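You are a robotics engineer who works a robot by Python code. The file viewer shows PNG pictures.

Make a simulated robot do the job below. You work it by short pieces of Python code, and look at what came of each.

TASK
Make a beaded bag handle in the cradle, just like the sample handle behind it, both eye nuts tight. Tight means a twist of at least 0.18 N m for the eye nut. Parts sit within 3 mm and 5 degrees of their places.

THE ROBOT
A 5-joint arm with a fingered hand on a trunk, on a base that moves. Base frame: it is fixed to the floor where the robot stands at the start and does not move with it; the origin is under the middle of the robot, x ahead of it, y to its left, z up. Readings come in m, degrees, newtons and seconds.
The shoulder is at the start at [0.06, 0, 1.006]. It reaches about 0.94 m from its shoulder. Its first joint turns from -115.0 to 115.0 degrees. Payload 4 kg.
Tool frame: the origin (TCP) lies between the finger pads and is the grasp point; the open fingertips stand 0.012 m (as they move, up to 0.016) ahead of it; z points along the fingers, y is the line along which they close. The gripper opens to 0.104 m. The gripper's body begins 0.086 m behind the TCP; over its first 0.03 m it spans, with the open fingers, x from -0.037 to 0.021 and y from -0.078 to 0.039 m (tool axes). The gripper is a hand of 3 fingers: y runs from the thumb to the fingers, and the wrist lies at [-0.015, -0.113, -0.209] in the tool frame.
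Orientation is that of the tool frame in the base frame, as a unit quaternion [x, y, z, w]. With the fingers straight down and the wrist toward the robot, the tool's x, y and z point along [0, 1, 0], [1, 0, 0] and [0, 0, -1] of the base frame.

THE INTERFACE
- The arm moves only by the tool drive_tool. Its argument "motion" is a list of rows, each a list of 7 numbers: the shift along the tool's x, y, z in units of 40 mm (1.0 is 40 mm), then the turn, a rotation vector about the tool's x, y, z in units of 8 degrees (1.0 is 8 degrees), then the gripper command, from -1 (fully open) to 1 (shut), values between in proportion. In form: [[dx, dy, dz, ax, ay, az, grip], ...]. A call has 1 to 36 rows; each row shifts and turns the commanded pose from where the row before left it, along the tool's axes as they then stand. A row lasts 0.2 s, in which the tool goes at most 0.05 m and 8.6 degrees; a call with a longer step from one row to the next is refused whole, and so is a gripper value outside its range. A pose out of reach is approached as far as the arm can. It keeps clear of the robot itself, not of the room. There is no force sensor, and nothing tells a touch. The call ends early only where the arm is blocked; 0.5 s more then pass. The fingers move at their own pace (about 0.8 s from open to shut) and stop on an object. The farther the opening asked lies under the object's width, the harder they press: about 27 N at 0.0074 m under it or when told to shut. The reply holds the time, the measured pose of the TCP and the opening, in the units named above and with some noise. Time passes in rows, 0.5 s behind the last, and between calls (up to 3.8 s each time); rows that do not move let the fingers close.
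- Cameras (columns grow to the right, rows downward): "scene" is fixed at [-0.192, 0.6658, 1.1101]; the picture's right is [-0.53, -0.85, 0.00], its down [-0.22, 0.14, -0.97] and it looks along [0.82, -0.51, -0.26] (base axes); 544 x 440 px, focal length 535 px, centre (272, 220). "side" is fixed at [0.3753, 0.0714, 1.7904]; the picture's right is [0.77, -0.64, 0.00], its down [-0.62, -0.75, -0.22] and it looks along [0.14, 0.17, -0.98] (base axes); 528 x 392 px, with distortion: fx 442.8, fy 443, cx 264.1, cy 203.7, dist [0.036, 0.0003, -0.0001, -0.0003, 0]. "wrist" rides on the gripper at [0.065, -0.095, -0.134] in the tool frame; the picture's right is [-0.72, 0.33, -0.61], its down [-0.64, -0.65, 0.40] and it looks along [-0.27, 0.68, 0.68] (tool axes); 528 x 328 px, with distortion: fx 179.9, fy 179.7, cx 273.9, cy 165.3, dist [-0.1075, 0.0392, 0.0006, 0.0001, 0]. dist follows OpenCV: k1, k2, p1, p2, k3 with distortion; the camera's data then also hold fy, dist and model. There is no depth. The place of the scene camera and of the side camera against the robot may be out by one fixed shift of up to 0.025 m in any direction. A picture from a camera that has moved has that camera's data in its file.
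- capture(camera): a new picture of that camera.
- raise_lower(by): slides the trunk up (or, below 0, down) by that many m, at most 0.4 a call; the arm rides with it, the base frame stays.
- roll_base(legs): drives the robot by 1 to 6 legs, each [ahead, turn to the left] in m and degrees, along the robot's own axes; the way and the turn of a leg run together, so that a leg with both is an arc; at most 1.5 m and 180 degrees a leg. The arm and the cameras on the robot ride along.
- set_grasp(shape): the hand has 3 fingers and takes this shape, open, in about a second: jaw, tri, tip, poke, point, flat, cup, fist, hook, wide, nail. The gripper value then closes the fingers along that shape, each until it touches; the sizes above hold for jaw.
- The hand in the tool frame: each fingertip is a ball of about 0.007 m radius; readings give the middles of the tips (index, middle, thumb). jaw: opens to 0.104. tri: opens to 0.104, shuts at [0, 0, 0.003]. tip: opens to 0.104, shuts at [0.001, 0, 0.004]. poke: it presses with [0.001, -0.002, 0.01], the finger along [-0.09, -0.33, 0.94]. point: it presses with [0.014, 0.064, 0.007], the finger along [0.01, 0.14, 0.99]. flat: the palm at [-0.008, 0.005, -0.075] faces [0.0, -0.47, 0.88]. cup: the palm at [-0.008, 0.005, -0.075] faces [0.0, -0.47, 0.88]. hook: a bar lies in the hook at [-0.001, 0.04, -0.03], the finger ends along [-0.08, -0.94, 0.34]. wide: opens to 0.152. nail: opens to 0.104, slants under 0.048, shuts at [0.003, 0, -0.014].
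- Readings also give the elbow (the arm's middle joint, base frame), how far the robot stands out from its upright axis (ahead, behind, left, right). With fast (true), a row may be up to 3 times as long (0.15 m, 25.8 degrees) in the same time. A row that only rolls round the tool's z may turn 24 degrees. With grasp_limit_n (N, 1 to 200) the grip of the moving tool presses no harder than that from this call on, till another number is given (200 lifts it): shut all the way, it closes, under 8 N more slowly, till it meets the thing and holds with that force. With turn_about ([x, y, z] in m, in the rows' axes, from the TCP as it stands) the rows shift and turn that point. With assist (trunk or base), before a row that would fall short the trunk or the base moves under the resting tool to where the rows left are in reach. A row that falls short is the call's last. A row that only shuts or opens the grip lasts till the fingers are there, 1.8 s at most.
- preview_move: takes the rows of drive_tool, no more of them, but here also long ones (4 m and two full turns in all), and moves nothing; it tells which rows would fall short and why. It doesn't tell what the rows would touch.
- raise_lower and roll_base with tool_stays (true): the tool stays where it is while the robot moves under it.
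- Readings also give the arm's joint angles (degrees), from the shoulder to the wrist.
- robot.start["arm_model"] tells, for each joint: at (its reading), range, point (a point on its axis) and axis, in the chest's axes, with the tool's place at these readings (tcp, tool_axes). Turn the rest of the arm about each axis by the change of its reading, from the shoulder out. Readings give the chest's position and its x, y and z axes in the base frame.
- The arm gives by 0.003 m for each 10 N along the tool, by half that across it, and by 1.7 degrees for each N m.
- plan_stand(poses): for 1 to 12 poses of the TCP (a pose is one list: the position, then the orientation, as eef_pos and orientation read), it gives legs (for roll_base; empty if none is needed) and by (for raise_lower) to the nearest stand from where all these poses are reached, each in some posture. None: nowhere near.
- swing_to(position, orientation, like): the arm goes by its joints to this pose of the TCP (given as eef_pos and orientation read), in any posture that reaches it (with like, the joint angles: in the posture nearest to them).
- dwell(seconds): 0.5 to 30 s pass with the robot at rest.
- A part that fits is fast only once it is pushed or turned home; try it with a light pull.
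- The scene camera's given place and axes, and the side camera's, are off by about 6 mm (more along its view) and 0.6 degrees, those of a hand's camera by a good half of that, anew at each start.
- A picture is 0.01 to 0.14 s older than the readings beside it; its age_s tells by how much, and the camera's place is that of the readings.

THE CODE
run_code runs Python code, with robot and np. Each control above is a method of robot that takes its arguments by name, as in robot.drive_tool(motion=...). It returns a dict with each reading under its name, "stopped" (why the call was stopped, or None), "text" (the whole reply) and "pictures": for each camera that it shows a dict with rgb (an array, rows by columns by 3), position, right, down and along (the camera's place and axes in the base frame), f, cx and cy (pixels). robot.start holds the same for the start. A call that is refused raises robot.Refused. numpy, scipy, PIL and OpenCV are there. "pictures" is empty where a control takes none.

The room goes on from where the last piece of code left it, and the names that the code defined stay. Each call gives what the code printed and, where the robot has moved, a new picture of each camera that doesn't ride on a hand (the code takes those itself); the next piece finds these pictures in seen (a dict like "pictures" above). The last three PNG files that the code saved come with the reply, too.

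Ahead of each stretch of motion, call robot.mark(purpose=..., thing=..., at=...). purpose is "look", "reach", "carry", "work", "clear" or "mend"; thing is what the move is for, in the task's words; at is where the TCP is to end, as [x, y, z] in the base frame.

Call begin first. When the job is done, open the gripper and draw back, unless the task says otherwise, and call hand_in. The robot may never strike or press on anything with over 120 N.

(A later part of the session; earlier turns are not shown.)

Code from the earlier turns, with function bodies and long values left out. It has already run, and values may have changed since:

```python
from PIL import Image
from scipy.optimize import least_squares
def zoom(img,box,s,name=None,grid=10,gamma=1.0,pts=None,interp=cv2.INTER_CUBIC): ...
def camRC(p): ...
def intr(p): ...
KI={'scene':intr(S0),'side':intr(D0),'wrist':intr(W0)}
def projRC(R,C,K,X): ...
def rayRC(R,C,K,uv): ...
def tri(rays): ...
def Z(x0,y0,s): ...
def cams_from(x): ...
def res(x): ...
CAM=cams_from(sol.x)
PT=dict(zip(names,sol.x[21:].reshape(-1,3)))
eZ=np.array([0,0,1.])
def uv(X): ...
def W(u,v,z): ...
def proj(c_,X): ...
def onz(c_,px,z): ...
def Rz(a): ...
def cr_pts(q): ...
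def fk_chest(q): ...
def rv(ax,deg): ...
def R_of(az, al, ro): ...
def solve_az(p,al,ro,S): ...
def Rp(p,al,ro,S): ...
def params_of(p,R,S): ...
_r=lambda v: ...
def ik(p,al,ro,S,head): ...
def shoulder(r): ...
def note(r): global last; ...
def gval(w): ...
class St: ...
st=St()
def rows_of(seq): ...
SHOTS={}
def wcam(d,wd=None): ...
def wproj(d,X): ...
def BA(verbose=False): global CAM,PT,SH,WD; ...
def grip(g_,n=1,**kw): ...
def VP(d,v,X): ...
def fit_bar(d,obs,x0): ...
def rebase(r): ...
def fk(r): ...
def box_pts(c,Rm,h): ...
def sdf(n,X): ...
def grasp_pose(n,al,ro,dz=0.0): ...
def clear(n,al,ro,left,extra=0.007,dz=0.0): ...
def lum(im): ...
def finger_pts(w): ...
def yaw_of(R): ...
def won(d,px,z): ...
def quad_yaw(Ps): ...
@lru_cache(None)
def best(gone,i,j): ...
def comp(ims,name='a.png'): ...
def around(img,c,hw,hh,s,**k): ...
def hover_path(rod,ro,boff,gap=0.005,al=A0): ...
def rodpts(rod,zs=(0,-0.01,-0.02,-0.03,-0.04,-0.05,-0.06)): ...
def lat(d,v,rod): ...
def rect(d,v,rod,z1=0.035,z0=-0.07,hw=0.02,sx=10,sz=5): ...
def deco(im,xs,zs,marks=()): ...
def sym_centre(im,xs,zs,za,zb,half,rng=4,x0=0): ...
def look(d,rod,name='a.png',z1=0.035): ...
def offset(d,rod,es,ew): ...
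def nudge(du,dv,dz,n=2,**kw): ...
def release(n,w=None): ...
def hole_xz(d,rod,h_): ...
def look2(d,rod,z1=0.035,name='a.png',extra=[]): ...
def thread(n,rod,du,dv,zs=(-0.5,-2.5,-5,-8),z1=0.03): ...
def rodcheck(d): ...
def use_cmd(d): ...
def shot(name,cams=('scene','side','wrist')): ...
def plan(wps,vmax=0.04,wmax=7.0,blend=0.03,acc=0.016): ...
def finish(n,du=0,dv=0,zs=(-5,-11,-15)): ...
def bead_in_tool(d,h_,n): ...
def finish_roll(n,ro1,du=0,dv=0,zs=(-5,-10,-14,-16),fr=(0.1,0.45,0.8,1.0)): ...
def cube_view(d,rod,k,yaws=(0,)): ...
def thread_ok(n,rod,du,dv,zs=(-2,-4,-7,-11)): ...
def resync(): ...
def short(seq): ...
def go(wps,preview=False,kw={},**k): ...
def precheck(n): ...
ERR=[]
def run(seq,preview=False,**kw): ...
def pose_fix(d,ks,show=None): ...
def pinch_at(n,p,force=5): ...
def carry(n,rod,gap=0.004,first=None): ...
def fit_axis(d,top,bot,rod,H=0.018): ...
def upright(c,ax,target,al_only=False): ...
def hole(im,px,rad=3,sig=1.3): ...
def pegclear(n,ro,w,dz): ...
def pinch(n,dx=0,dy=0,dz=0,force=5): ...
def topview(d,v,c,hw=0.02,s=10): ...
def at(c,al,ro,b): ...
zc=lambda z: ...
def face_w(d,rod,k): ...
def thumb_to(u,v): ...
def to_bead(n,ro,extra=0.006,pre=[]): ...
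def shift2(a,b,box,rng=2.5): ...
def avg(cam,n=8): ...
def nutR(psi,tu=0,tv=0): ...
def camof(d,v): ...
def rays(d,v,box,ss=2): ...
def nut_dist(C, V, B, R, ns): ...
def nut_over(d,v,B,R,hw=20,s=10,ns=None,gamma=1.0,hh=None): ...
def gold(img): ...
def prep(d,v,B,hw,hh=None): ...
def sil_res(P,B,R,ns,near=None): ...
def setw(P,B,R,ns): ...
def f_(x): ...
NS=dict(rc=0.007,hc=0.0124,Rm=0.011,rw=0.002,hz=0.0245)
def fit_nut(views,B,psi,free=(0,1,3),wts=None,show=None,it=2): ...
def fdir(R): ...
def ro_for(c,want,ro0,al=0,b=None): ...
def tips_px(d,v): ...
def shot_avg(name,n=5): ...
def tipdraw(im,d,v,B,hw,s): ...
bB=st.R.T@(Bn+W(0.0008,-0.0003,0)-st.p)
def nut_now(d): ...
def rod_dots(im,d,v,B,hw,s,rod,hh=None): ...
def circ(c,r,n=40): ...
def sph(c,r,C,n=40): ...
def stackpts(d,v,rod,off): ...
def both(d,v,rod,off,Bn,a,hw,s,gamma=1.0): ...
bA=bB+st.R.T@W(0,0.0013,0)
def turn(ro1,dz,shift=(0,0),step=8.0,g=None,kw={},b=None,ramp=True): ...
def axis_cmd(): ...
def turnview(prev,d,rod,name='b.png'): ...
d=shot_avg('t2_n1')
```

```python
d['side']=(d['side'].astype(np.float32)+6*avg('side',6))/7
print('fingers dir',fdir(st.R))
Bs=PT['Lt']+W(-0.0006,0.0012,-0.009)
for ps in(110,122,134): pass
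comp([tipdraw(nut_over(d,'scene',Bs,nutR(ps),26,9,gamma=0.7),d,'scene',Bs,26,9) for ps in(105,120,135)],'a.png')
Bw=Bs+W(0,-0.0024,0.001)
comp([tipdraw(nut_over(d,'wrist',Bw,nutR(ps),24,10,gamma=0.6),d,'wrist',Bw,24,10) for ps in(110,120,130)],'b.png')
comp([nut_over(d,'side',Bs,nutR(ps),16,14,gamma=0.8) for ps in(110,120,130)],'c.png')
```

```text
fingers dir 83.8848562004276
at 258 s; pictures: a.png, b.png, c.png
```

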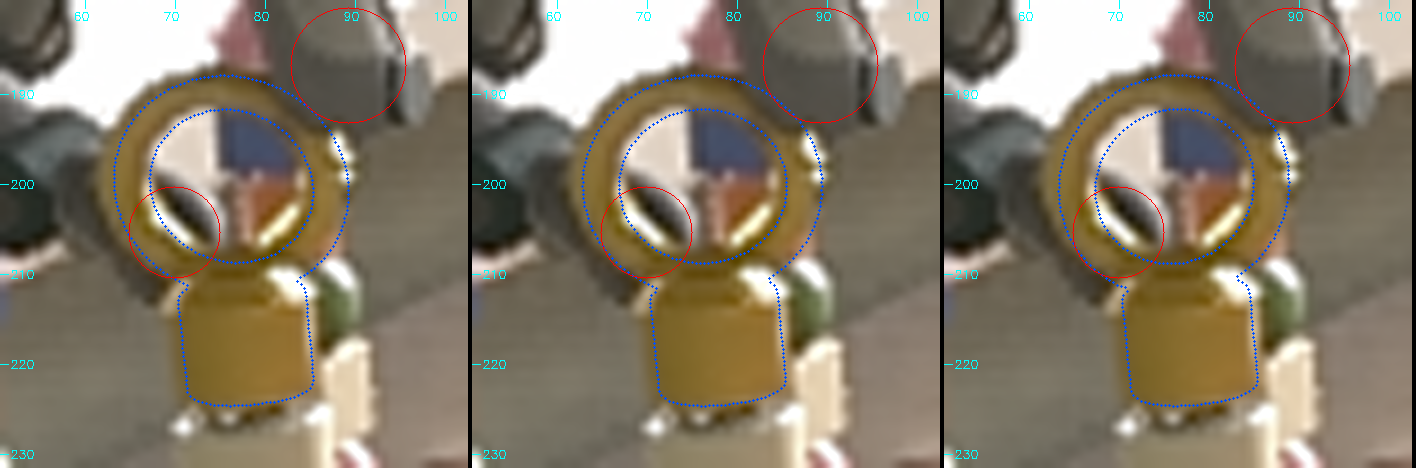

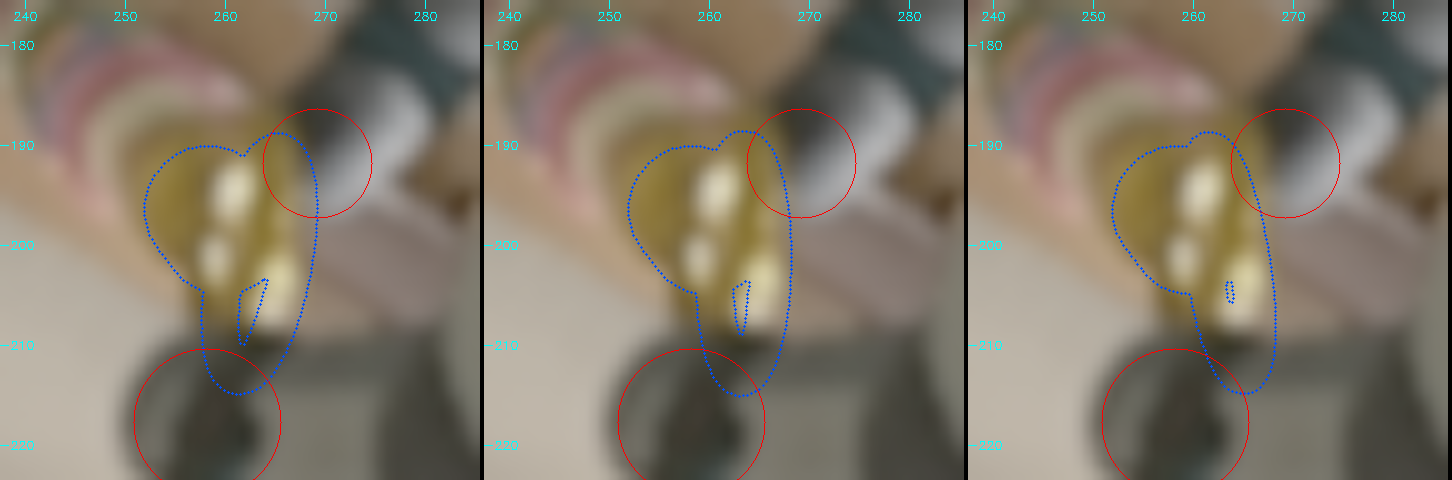

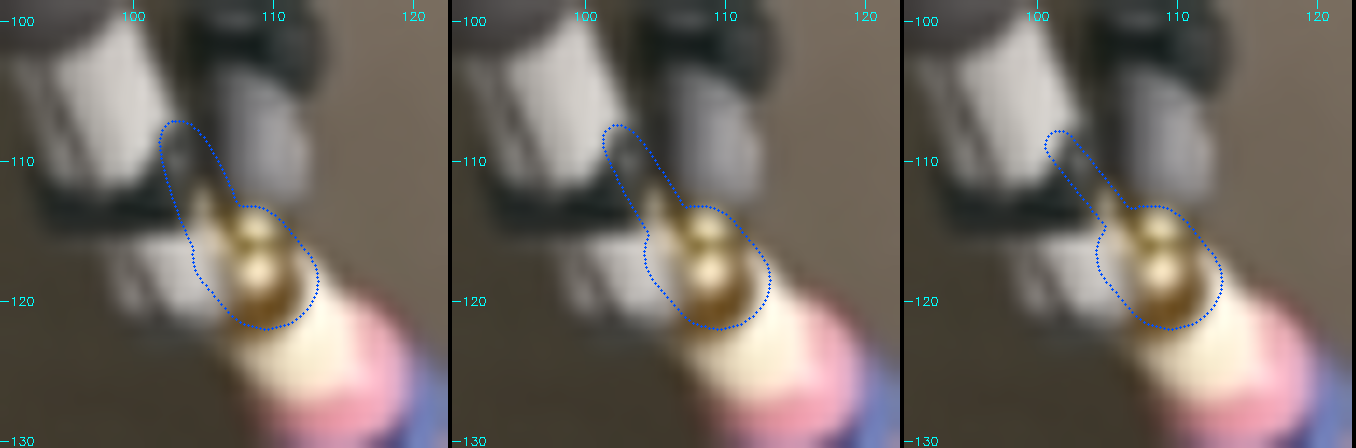

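```python
bP=np.array([0.0002,-0.0001,0.0037])
def ro_dir(c,want,ro0): return ro_for(c,want,ro0,0,bP)
def turn2(c1,ro1,g0=None,g1=None,step=8.2,kw={},gat=0.85,pre=[]):
    c0=st.p+st.R@bP; ro0=st.ro; D=abs(ro1-ro0); head=[0.5,0.85]; tail=[0.7,0.3]
    n=max(0,int(np.ceil(D/step-sum(head)-sum(tail)))); w=np.array(head+[1.0]*n+tail); f=np.cumsum(w)/w.sum()
    g0=st.g if g0 is None else g0; g1=g0 if g1 is None else g1
    seq=pre+[(at(c0+(c1-c0)*x,0,ro0+(ro1-ro0)*x,bP),0,ro0+(ro1-ro0)*x,g0 if x<gat else g1) for x in f]
    r=None
    for i in range(0,len(seq),36):
        s_=short(seq[i:i+36])
        if s_: raise RuntimeError(s_)
        r=run(seq[i:i+36],**kw)
    return r
print(np.round(uv(st.p+st.R@bP-PT['Lt'])*1000,1))
cL=PT['Lt']+W(-0.0002,-0.0021,0.0163)
ro_=ro_dir(cL,118+38,-55); print(ro_)
robot.mark(purpose='work',thing='eye nut',at=list(map(float,at(cL,0,ro_,bP))))
r=turn2(cL,ro_,g0=gval(0.035),pre=[(st.p.copy(),0,st.ro,gval(0.035))])
d=shot_avg('t3_n1')
turnview('t2_n1',d,'L'); print(np.round(ERR[-1],1))
Bs=PT['Lt']+W(0,-0.0008,-0.009); Bw=Bs+W(0,-0.0014,0.0005)
comp([tipdraw(nut_over(d,'wrist',Bw,nutR(118),34,8,gamma=0.7),d,'wrist',Bw,34,8),tipdraw(nut_over(d,'scene',Bs,nutR(118),34,8,gamma=0.7),d,'scene',Bs,34,8)],'a.png')
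```

```text
[ 0.2 -1.1 18.3]
-55.830172793957615
Traceback (most recent call last):
  File "code133", line 18, in <module>
    r=turn2(cL,ro_,g0=gval(0.035),pre=[(st.p.copy(),0,st.ro,gval(0.035))])
  File "code133", line 12, in turn2
    r=run(seq[i:i+36],**kw)
  File "code67", line 10, in run
    r=_run(seq,preview,**kw)
  File "code12", line 43, in run
    r=robot.drive_tool(motion=rows,**kw)
Refused: row 5 steps farther than a row can; nothing moved
at 258 s; pictures: scene, side
```

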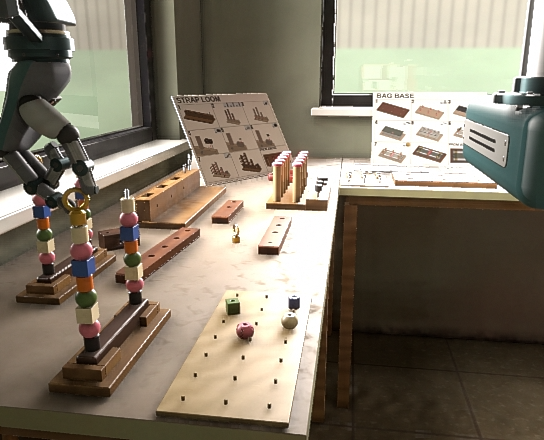

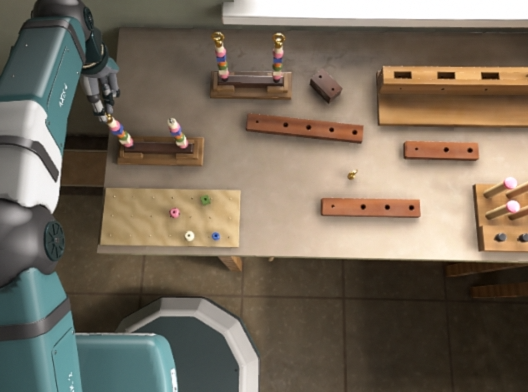

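```python
turn2.__defaults__=(None,None,7.9,{},0.85,[])
r=turn2(cL,ro_,g0=gval(0.035),pre=[(st.p.copy(),0,st.ro,gval(0.035))])
d=shot_avg('t3_n1')
turnview('t2_n1',d,'L'); print(np.round(ERR[-1],1))
Bs=PT['Lt']+W(0,-0.0008,-0.009); Bw=Bs+W(0,-0.0014,0.0005)
comp([tipdraw(nut_over(d,'wrist',Bw,nutR(118),34,8,gamma=0.7),d,'wrist',Bw,34,8),tipdraw(nut_over(d,'scene',Bs,nutR(118),34,8,gamma=0.7),d,'scene',Bs,34,8)],'a.png')
```

```text
t 261.8 uvz [-0.0716  0.6683  0.9863] open 0.0375 q [-99.9, 58.6, 0.0, 56.4, 0.0, 64.9, -55.8] stop None
  err mm [-0.7  1.5 -0.1] deg [ 0.03 -0.09  0.05] rows 12 tips [[-0.0005, 0.0249, 0.0041], [-0.0089, -0.0045, -0.0484], [0.0006, -0.026, 0.0029]]
[-0.7  1.5 -0.1 -0.7  0.1  0.3]
at 262 s; pictures: scene, side, b.png, a.png
```

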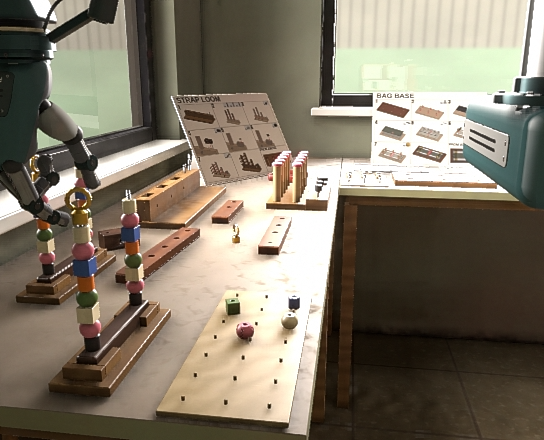

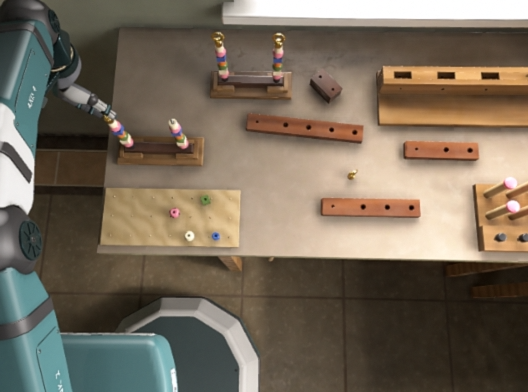

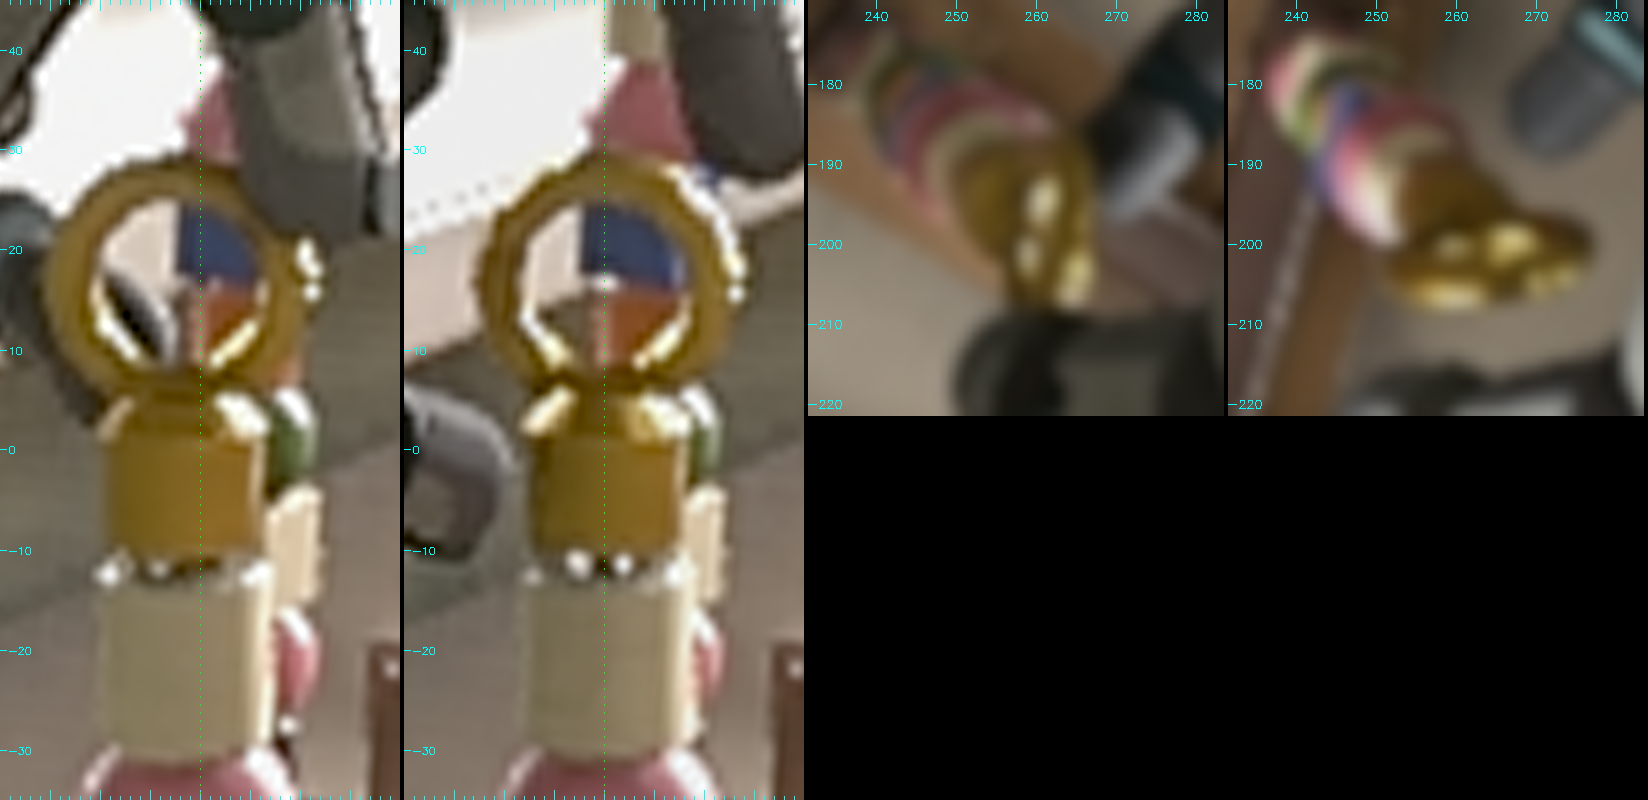

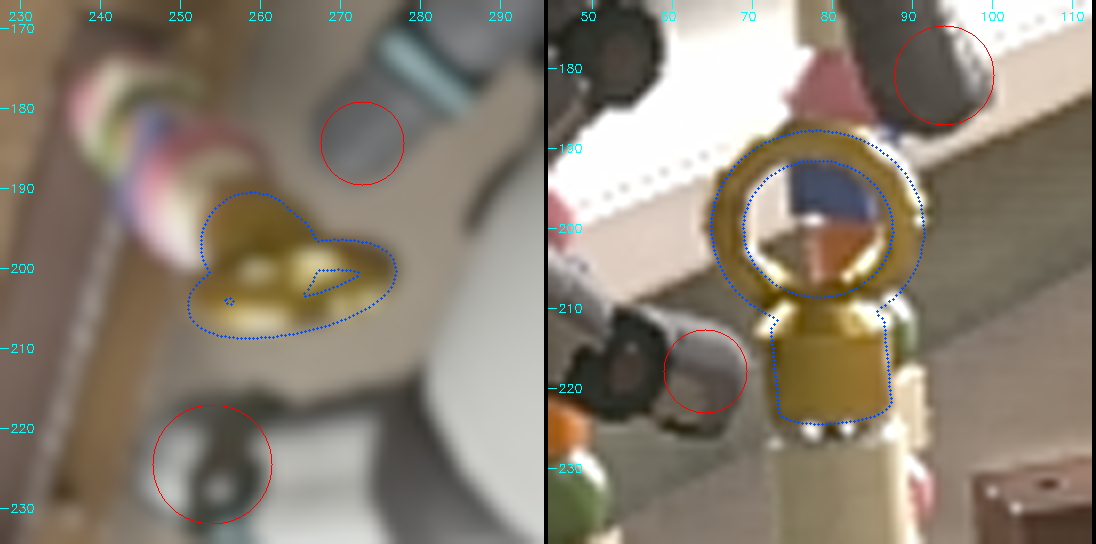

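```python
r=grip(gval(0.014),grasp_limit_n=10)
d=shot_avg('t4_n1')
cL2=cL+W(0,0,-0.0005)
r=turn2(cL2,st.ro+110)
d=shot_avg('t5_n1')
turnview('t4_n1',d,'L'); print(np.round(ERR[-1],1),fdir(st.R))
```

```text
t 263.1 uvz [-0.0719  0.6683  0.9864] open 0.0198 q [-99.9, 58.6, 0.0, 56.4, 0.0, 65.0, -55.7] stop None
  err mm [-1.   1.5 -0. ] tips [[-0.0001, 0.013, 0.0035], [-0.009, -0.0034, -0.0556], [-0.0012, -0.0136, 0.002]]
t 266.8 uvz [-0.0671  0.668   0.9848] open 0.0119 q [-94.0, 53.7, 0.0, 66.0, 0.0, 60.4, 54.3] stop None
  err mm [-0.1  0.9 -1.1] deg [-0.05  0.02 -0.25] rows 16 tips [[0.0006, 0.0142, 0.0048], [-0.0096, -0.0032, -0.047], [0.0002, -0.0156, 0.0029]]
[-0.1  0.9 -1.1  0.6  0.5 -0.6] 40.20222376851939
at 267 s; pictures: scene, side, b.png
```

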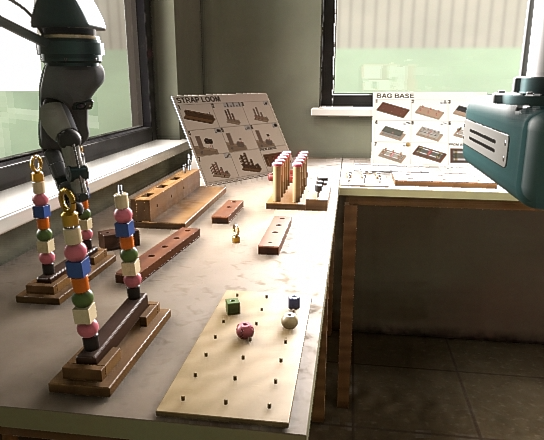

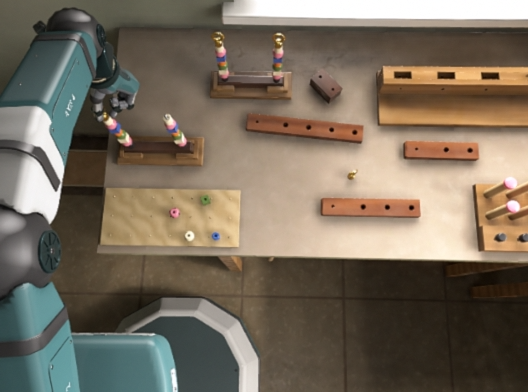

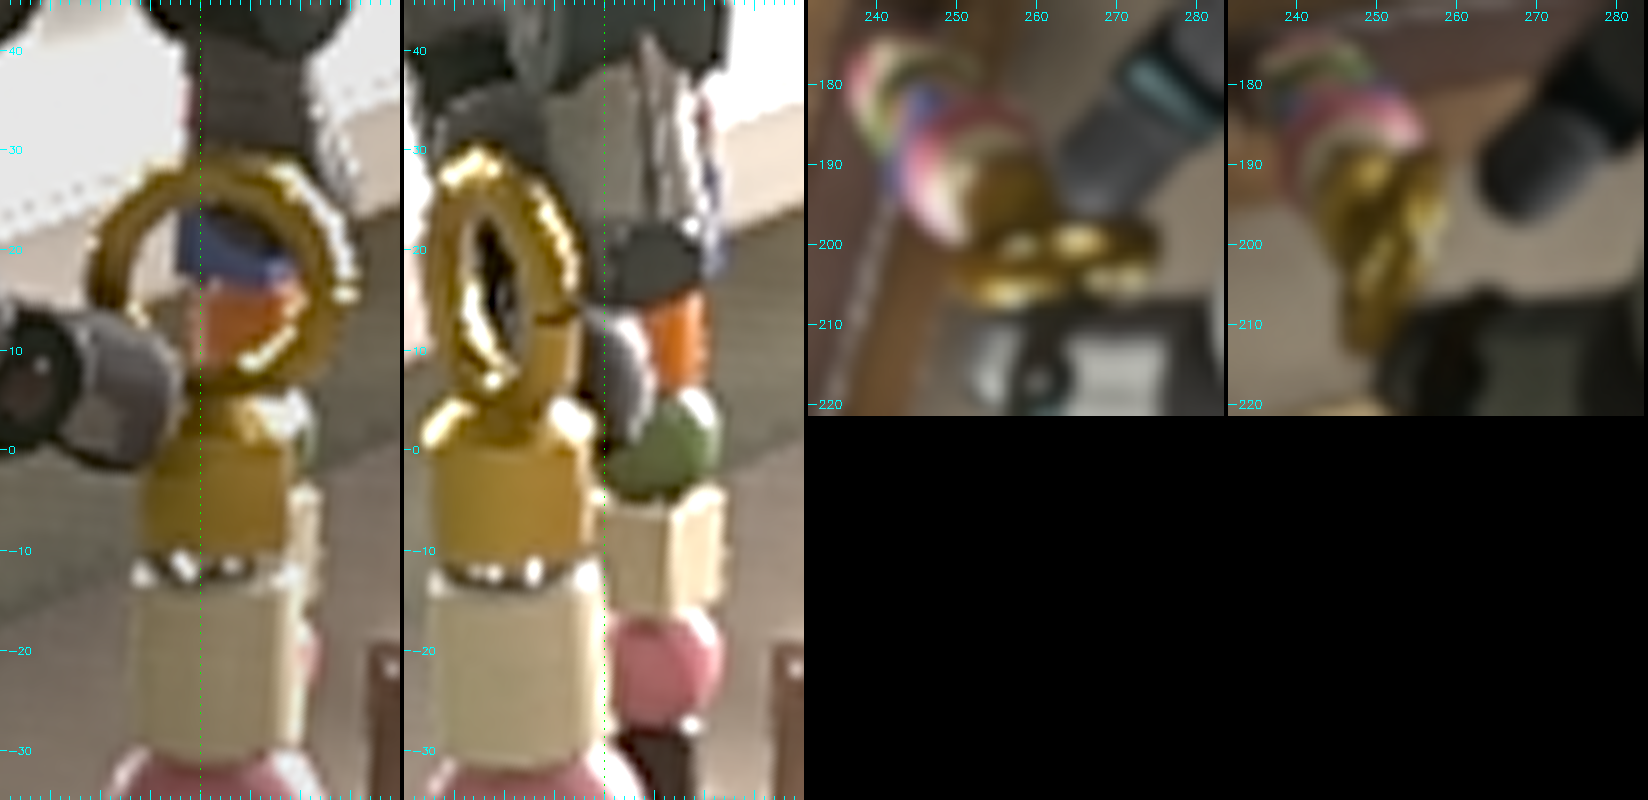

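```python
d['side']=(d['side'].astype(np.float32)+6*avg('side',6))/7
comp([zoom(SHOTS[n]['scene'],(30,170,190,400),4,grid=20,gamma=0.7) for n in('t3_n1','t5_n1')],'a.png')
comp([zoom(SHOTS[n]['side'],(80,80,220,180),6,grid=20,gamma=0.8) for n in('t3_n1','t5_n1')],'b.png')
Image.fromarray(zoom(d['wrist'],(100,60,400,300),4,grid=20,gamma=0.7)).save('c.png')
```

```text
at 267 s; pictures: a.png, b.png, c.png
```

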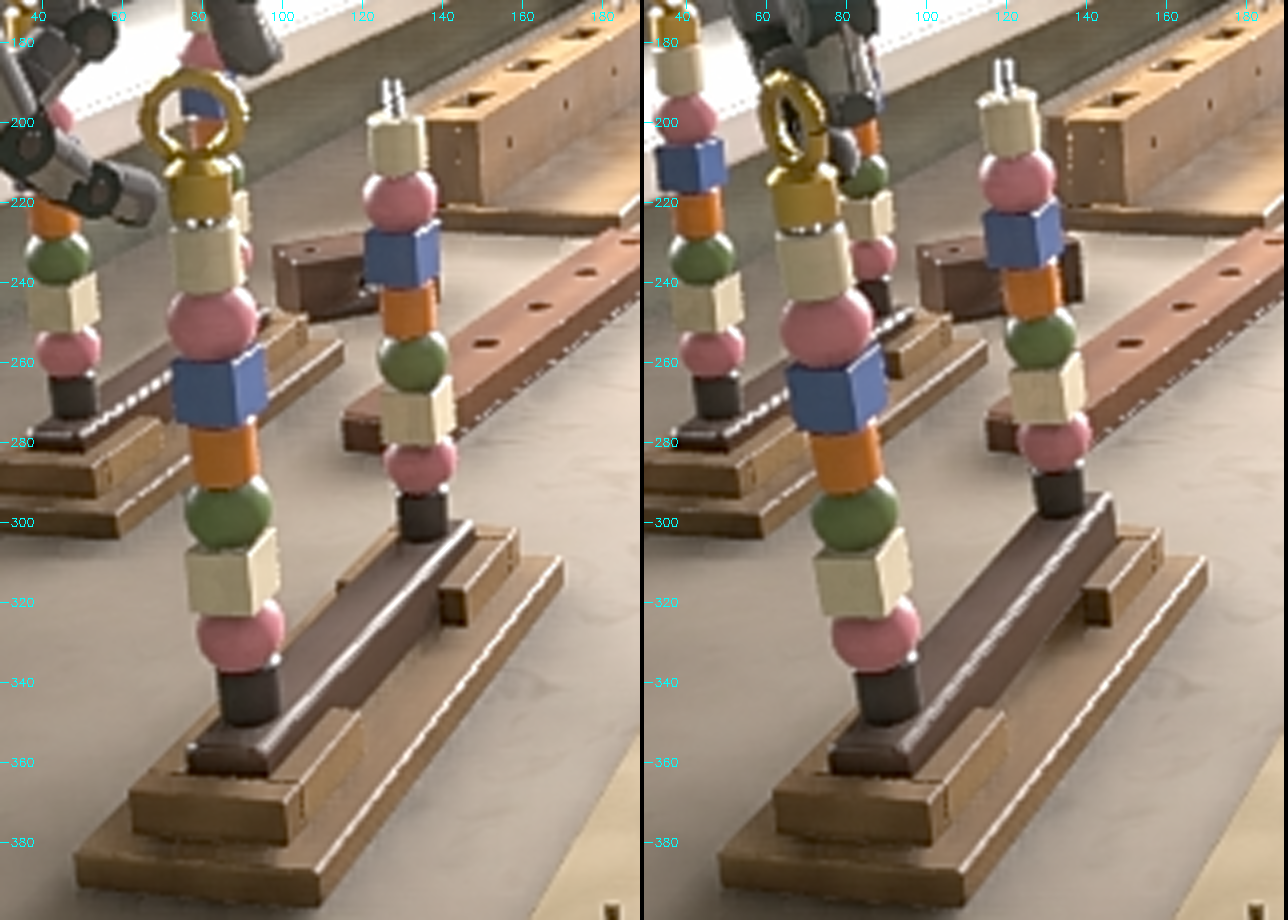

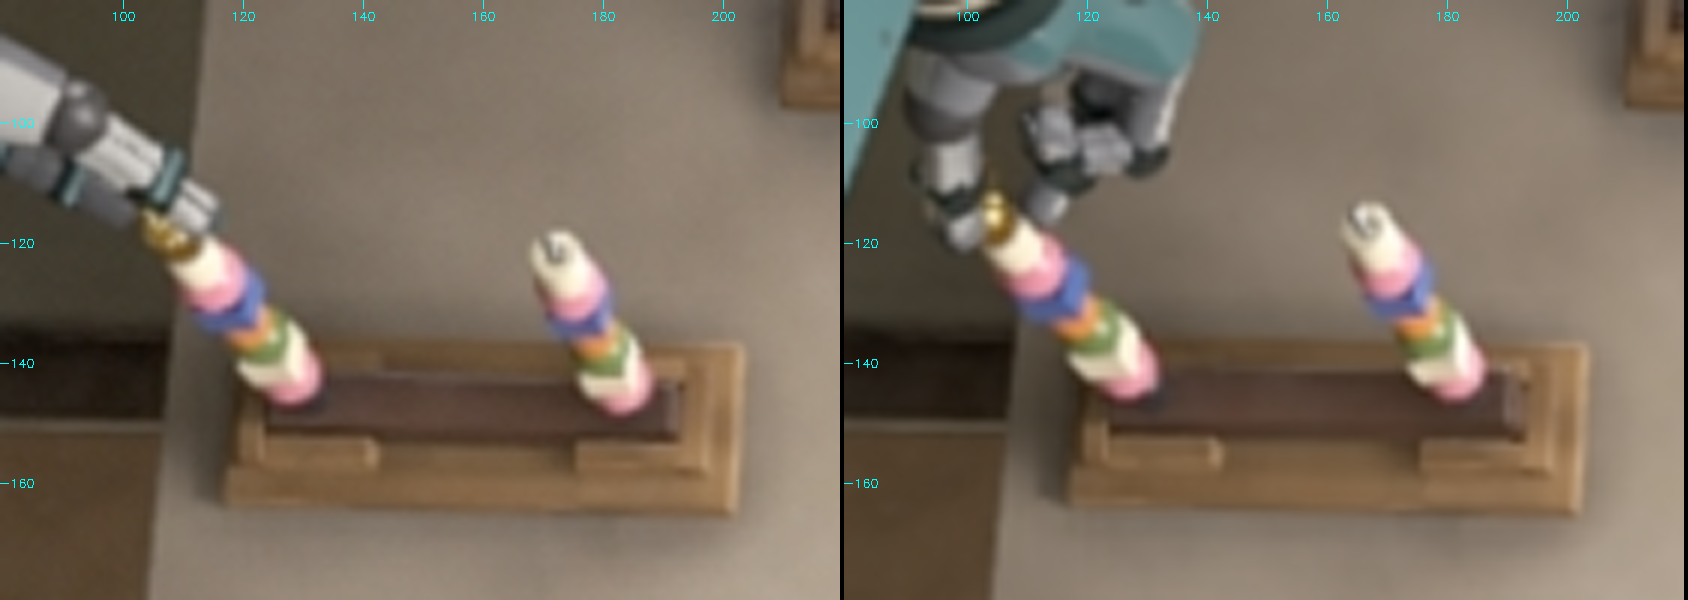

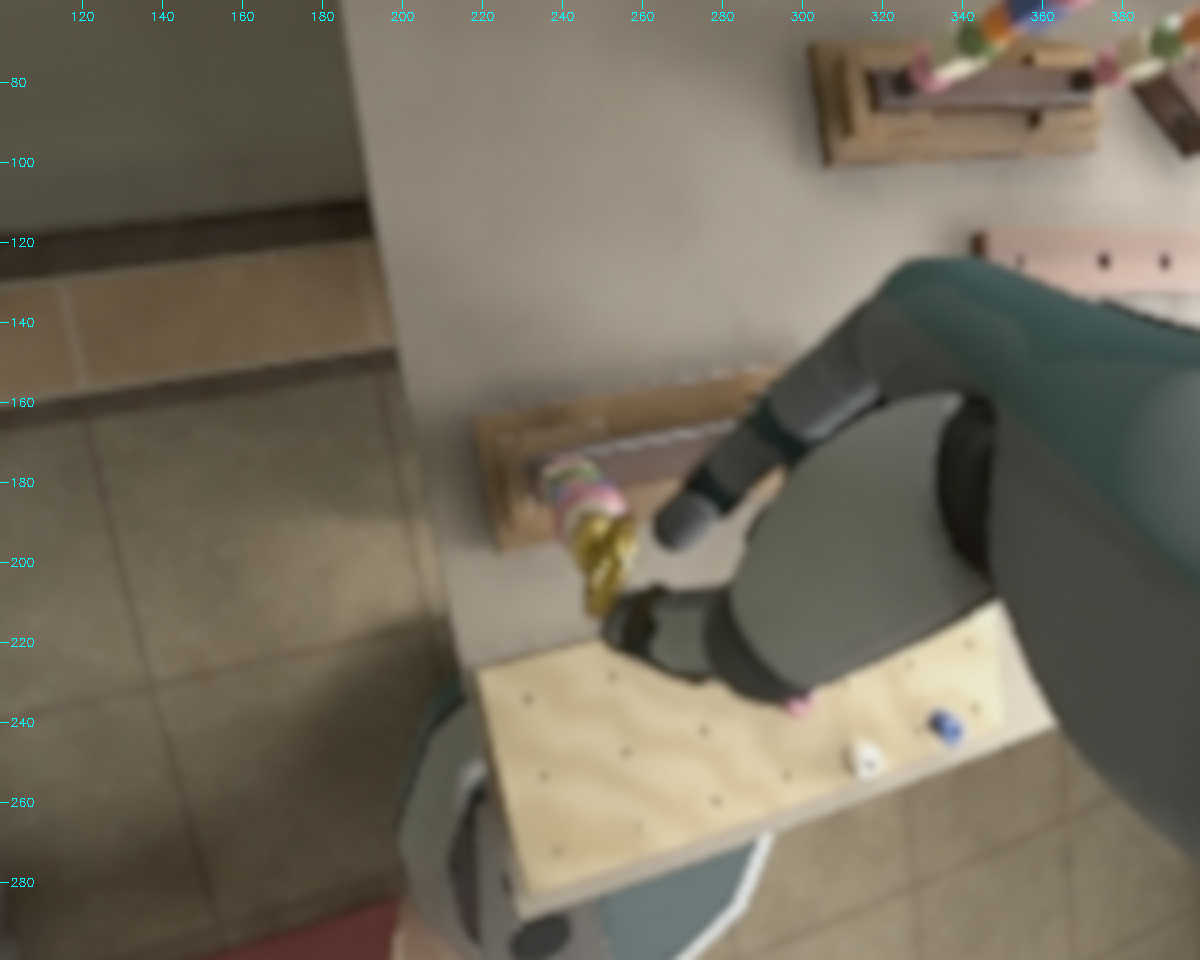

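```python
Xc,res=tri([(CAM['scene'][1],rayRC(*CAM['scene'],KI['scene'],(69.7,219.5))[0]),(CAM['side'][1],rayRC(*CAM['side'],KI['side'],(104.3,115.3))[0])])
print('collar mid',np.round(uv(Xc-PT['Lt'])*1000,1),res)
Bt=PT['Lt']+W(-0.0095,0.0055,-0.0088)
comp([tipdraw(nut_over(d,'wrist',Bt+W(0,-0.0012,0),nutR(ps,-2,-3),26,9,gamma=0.7),d,'wrist',Bt+W(0,-0.0012,0),26,9) for ps in(52,62)]+[tipdraw(nut_over(d,'scene',Bt,nutR(55,-2,-3),26,9,gamma=0.7),d,'scene',Bt,26,9)],'a.png')
for t in np.array(last['fingertips']): print(np.round(uv(st.p+st.R@t-PT['Lt'])*1000,1))
```

```text
collar mid [-9.7  5.7 -2.8] [np.float64(0.0002325882585771642), np.float64(0.00023258825857726877)]
[7.8 5.1 6.3]
[27.5  8.5 58.2]
[-9.3 -9.8 25.8]
at 267 s; pictures: a.png
```

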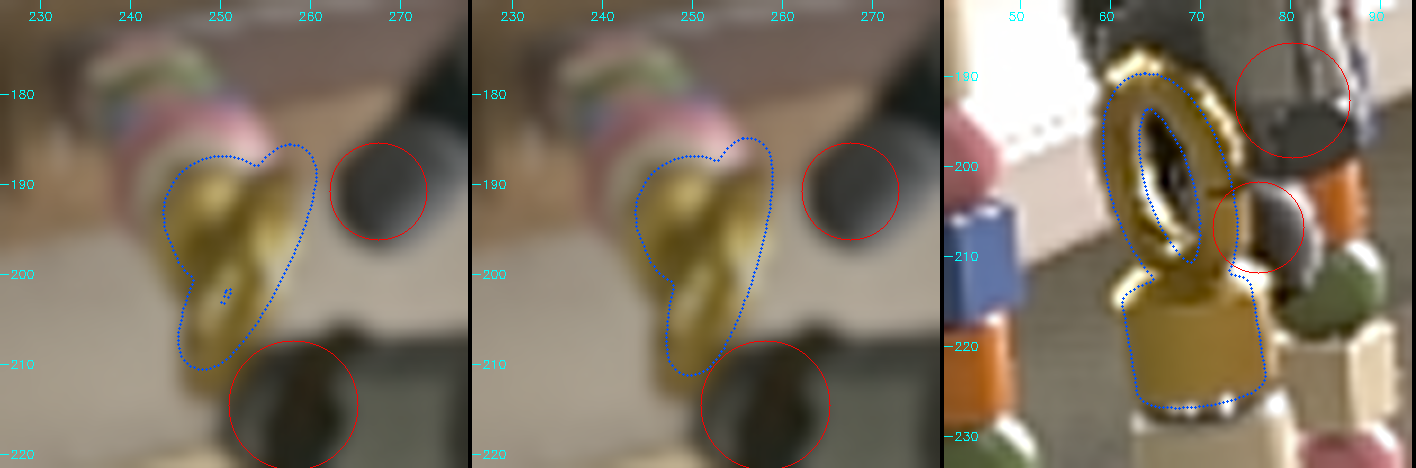

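```python
robot.mark(purpose='mend',thing='core bar',at=list(map(float,st.p+W(0.011,-0.0065,0))))
r=go([(st.p+W(0.011,-0.0065,0),0,st.ro,st.g)],vmax=0.0025,acc=0.0015)
d=shot_avg('t6_n1')
comp([zoom(SHOTS[n]['scene'],(30,170,190,400),4,grid=20,gamma=0.7) for n in('t3_n1','t6_n1')],'a.png')
Bs=PT['Lt']+W(0,-0.0008,-0.009); Bw=Bs+W(0,-0.0012,0.0005)
comp([tipdraw(nut_over(d,'wrist',Bw,nutR(58),30,9,gamma=0.7),d,'wrist',Bw,30,9),tipdraw(nut_over(d,'scene',Bs,nutR(58),30,9,gamma=0.7),d,'scene',Bs,30,9)],'b.png')
```

```text
t 268.6 uvz [-0.0568  0.6616  0.9843] open 0.0119 q [-93.1, 52.2, 0.0, 69.1, 0.0, 58.8, 54.3] stop None
  err mm [-0.8  1.  -1.6] deg [-0.11  0.17 -0.13] rows 8 tips [[0.001, 0.0143, 0.0032], [-0.0096, -0.0032, -0.047], [0.0009, -0.0152, 0.0023]]
at 269 s; pictures: scene, side, a.png, b.png
```

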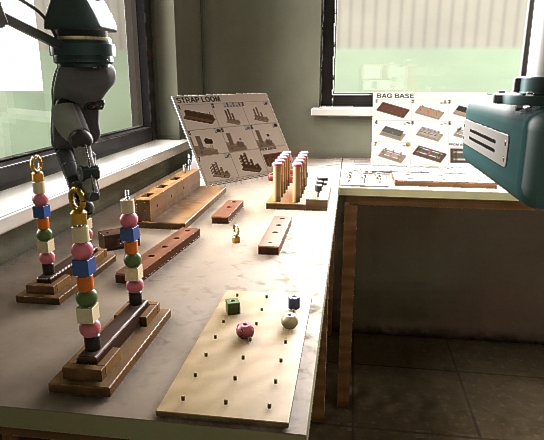

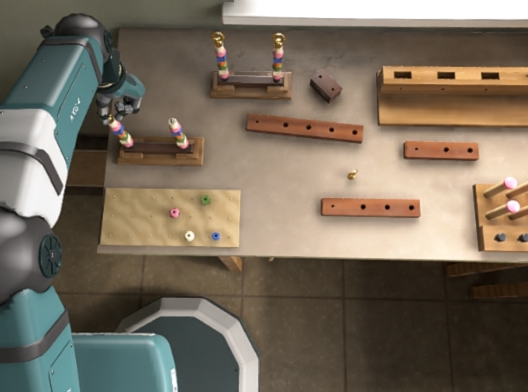

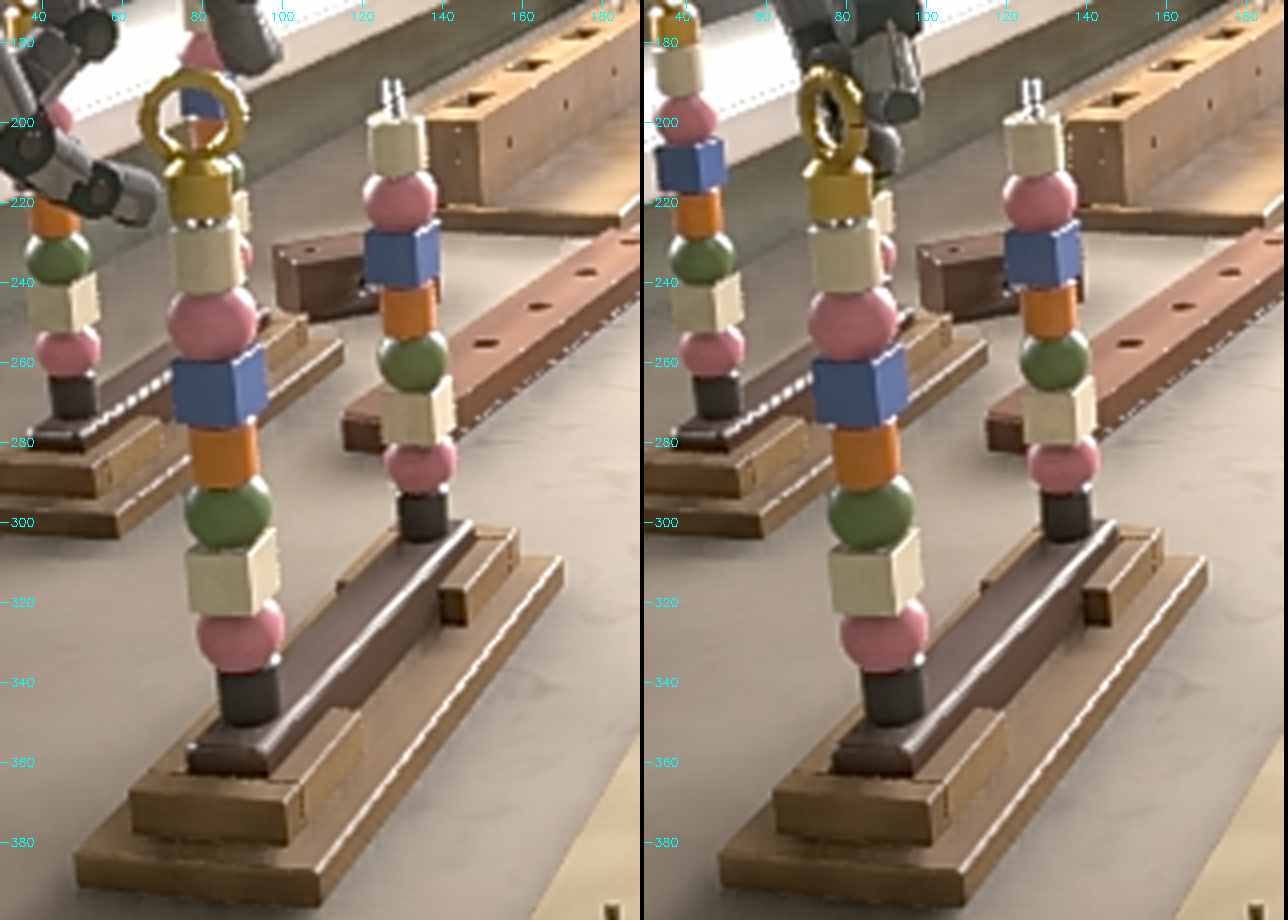

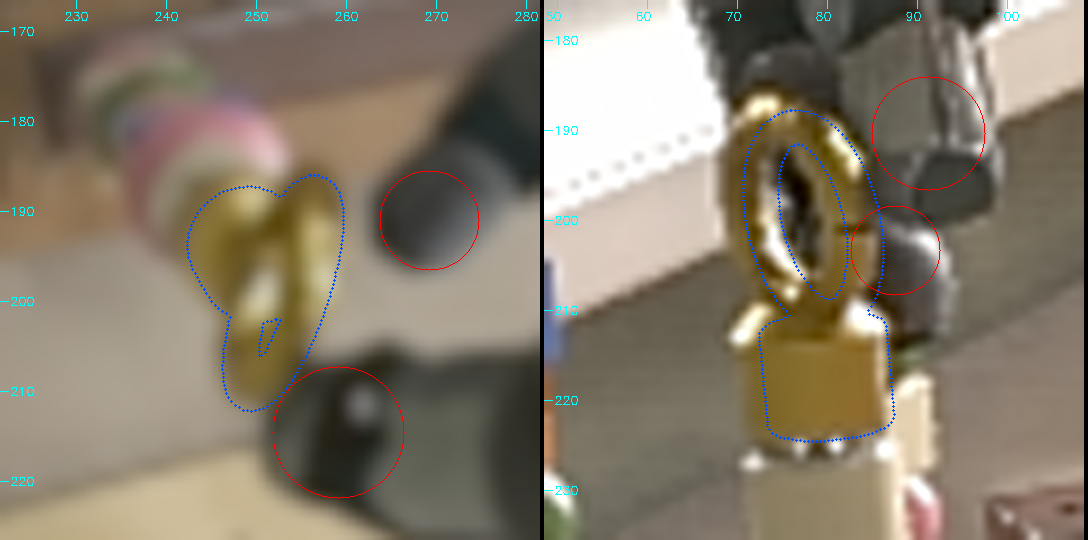

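```python
def tips_for(w): 
    h=w/2+0.007; return np.array([[0.0002,h-0.0005,0.004],[0.0003,-h-0.0005,0.0028]])
def clear_to(seq,B,psi):
    R=nutR(psi); out=[]
    for p,al,ro,g_ in seq:
        Rt=Rp(p,al,ro,st.S); w=(1-g_)/2*0.104; o=[]
        for t in tips_for(w):
            x=R.T@(p+Rt@t-B); dr=np.hypot(np.hypot(x[0],x[2]-NS['hz'])-NS['Rm'],x[1])-NS['rw']
            a=np.hypot(x[0],x[1])-NS['rc']; b=x[2]-NS['hc']; dc=np.hypot(max(a,0),max(b,0))
            o.append(min(dr,dc)-0.007)
        out.append(o)
    return np.round(np.array(out)*1000,1)
psi=58; Bc=PT['Lt']+W(-0.0008,-0.0012,-0.0082)
cL=PT['Lt']+W(-0.0008,-0.0015,0.0163+0.0028)
ro_=ro_dir(cL,psi+18,20); pN=at(cL,0,ro_,bP); print(ro_)
gO=gval(0.037)
seq=[(st.p+W(0.0008,-0.0006,0.001),0,st.ro,gval(0.026)),(st.p+W(0.001,-0.0008,0.002),0,st.ro,gO)]
p0=seq[-1][0]; c0=p0+st.R@bP
for x in (0.08,0.27,0.48,0.69,0.88,1.0):
    ro=st.ro+(ro_-st.ro)*x; seq.append((at(c0+(cL-c0)*x,0,ro,bP),0,ro,gO))
print(clear_to([(st.p,0,st.ro,st.g)]+seq,Bc,psi).T, short(seq))
robot.mark(purpose='reach',thing='eye nut',at=list(map(float,pN)))
r=run(seq)
d=shot_avg('t7_n1')
Bs=PT['Lt']+W(-0.0008,0,-0.009); Bw=Bs+W(0,-0.0012,0.0005)
comp([tipdraw(nut_over(d,'wrist',Bw,nutR(58),34,9,gamma=0.7),d,'wrist',Bw,34,9),tipdraw(nut_over(d,'scene',Bs,nutR(58),34,9,gamma=0.7),d,'scene',Bs,34,9)],'b.png')
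Bf,a=fit_nut([(d,'wrist',24)],Bw,58); print('ring centre in tool',np.round(st.R.T@(Bf+eZ*NS['hz']-st.p)*1000,1),np.round(uv(Bf-PT['Lt'])*1000,1))
```

```text
19.58858362357023
[[ 6.2 10.5 14.3 12.9  9.9  6.1  3.6  3.2  3.9]
 [ 1.5  4.3  8.4  8.6  8.9  9.   9.   8.7  8.4]] None
t 270.7 uvz [-0.0698  0.668   0.9895] open 0.0318 q [-95.3, 57.9, 0.0, 57.4, 0.0, 65.0, 19.4] stop None
  err mm [-1.2 -0.5  0.3] deg [-0.25 -0.01  0.18] rows 8 tips [[-0.0003, 0.0254, 0.0039], [-0.0096, -0.0032, -0.047], [-0.0001, -0.0253, 0.003]]
nut [-0.069   0.6659  0.9587] yaw,tilt [52.8  0.   0. ] mse 0.222
ring centre in tool [-0.3  1.6  6.3] [-0.3 -1.9 -8.5]
at 271 s; pictures: scene, side, b.png
```

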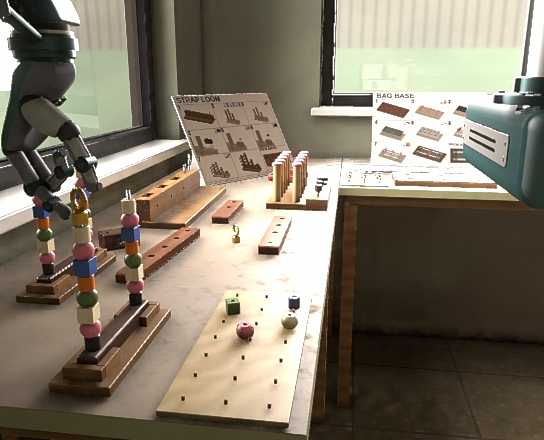

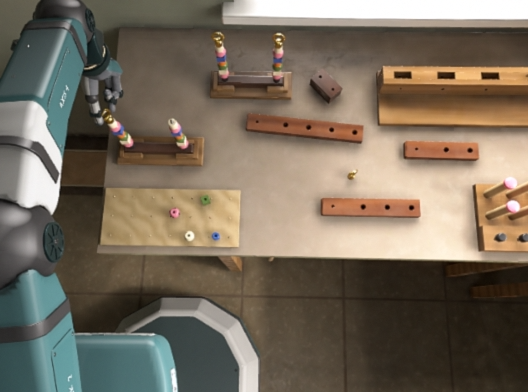

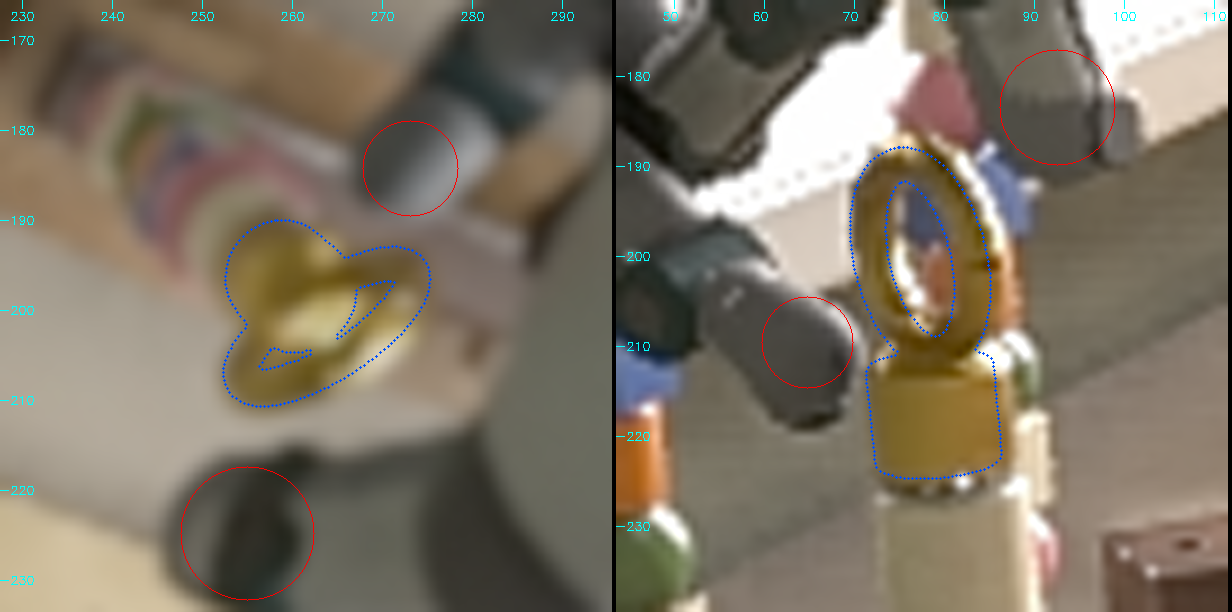

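```python
robot.mark(purpose='work',thing='eye nut',at=list(map(float,st.p)))
r=grip(1,grasp_limit_n=12)
d=shot_avg('t8_n1')
turnview('t7_n1',d,'L')
def ringfit(d,psi,Bw,show='a.png',rod='L'):
    # silhouette fit that leaves out the thumb
    P=setw(prep(d,'wrist',Bw,26),Bw,nutR(psi),NS); P['w']=nut_dist(P['C'],P['V'],Bw,nutR(psi),NS)<0.006
    p,R=d['cmd']; t=np.array(d['r']['fingertips'])[2]
    for k in np.linspace(0,0.03,7):
        X=p+R@(t+k*np.array([0,-0.42,-0.9]))-P['C']; P['w']&=np.linalg.norm(np.cross(P['V'],X),axis=-1)>0.0085
    best=None
    for ps0 in(psi-15,psi,psi+15):
        s=least_squares(lambda y: sil_res(P,Bw+W(*(y[:2]-1)*.001,0),nutR(ps0+(y[2]-1)*5),NS),np.ones(3),diff_step=0.03,max_nfev=12)
        if best is None or s.cost<best[0]: best=(s.cost,Bw+W(*(s.x[:2]-1)*.001,0),ps0+(s.x[2]-1)*5,np.mean(s.fun**2))
    _,Bf,ps,mse=best; lead=(fdir(R)-ps+90)%180-90
    print('ring yaw',round(ps%180,1),'lead',round(lead,1),'centre in tool',np.round(R.T@(Bf+eZ*NS['hz']-p)*1000,1),'mse',round(mse,2))
    if show: comp([nut_over(d,'wrist',Bf,nutR(ps),30,9,gamma=0.7),zoom(d['scene'],(30,170,190,400),3,grid=20,gamma=0.7)],show)
    return Bf,ps
Bf,ps=ringfit(d,55,Bf)
```

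```text
t 272.2 uvz [-0.0702  0.6682  0.9893] open 0.0179 q [-95.3, 57.6, 0.0, 58.0, 0.0, 64.3, 19.5] stop None
  err mm [-1.5 -0.3  0.1] tips [[-0.0003, 0.0142, 0.0038], [-0.0096, -0.0036, -0.0543], [0.0002, -0.0171, 0.003]]
ring yaw 16.9 lead 59.1 centre in tool [1.3 0.6 7. ] mse 0.38
at 272 s; pictures: scene, side, b.png, a.png
```

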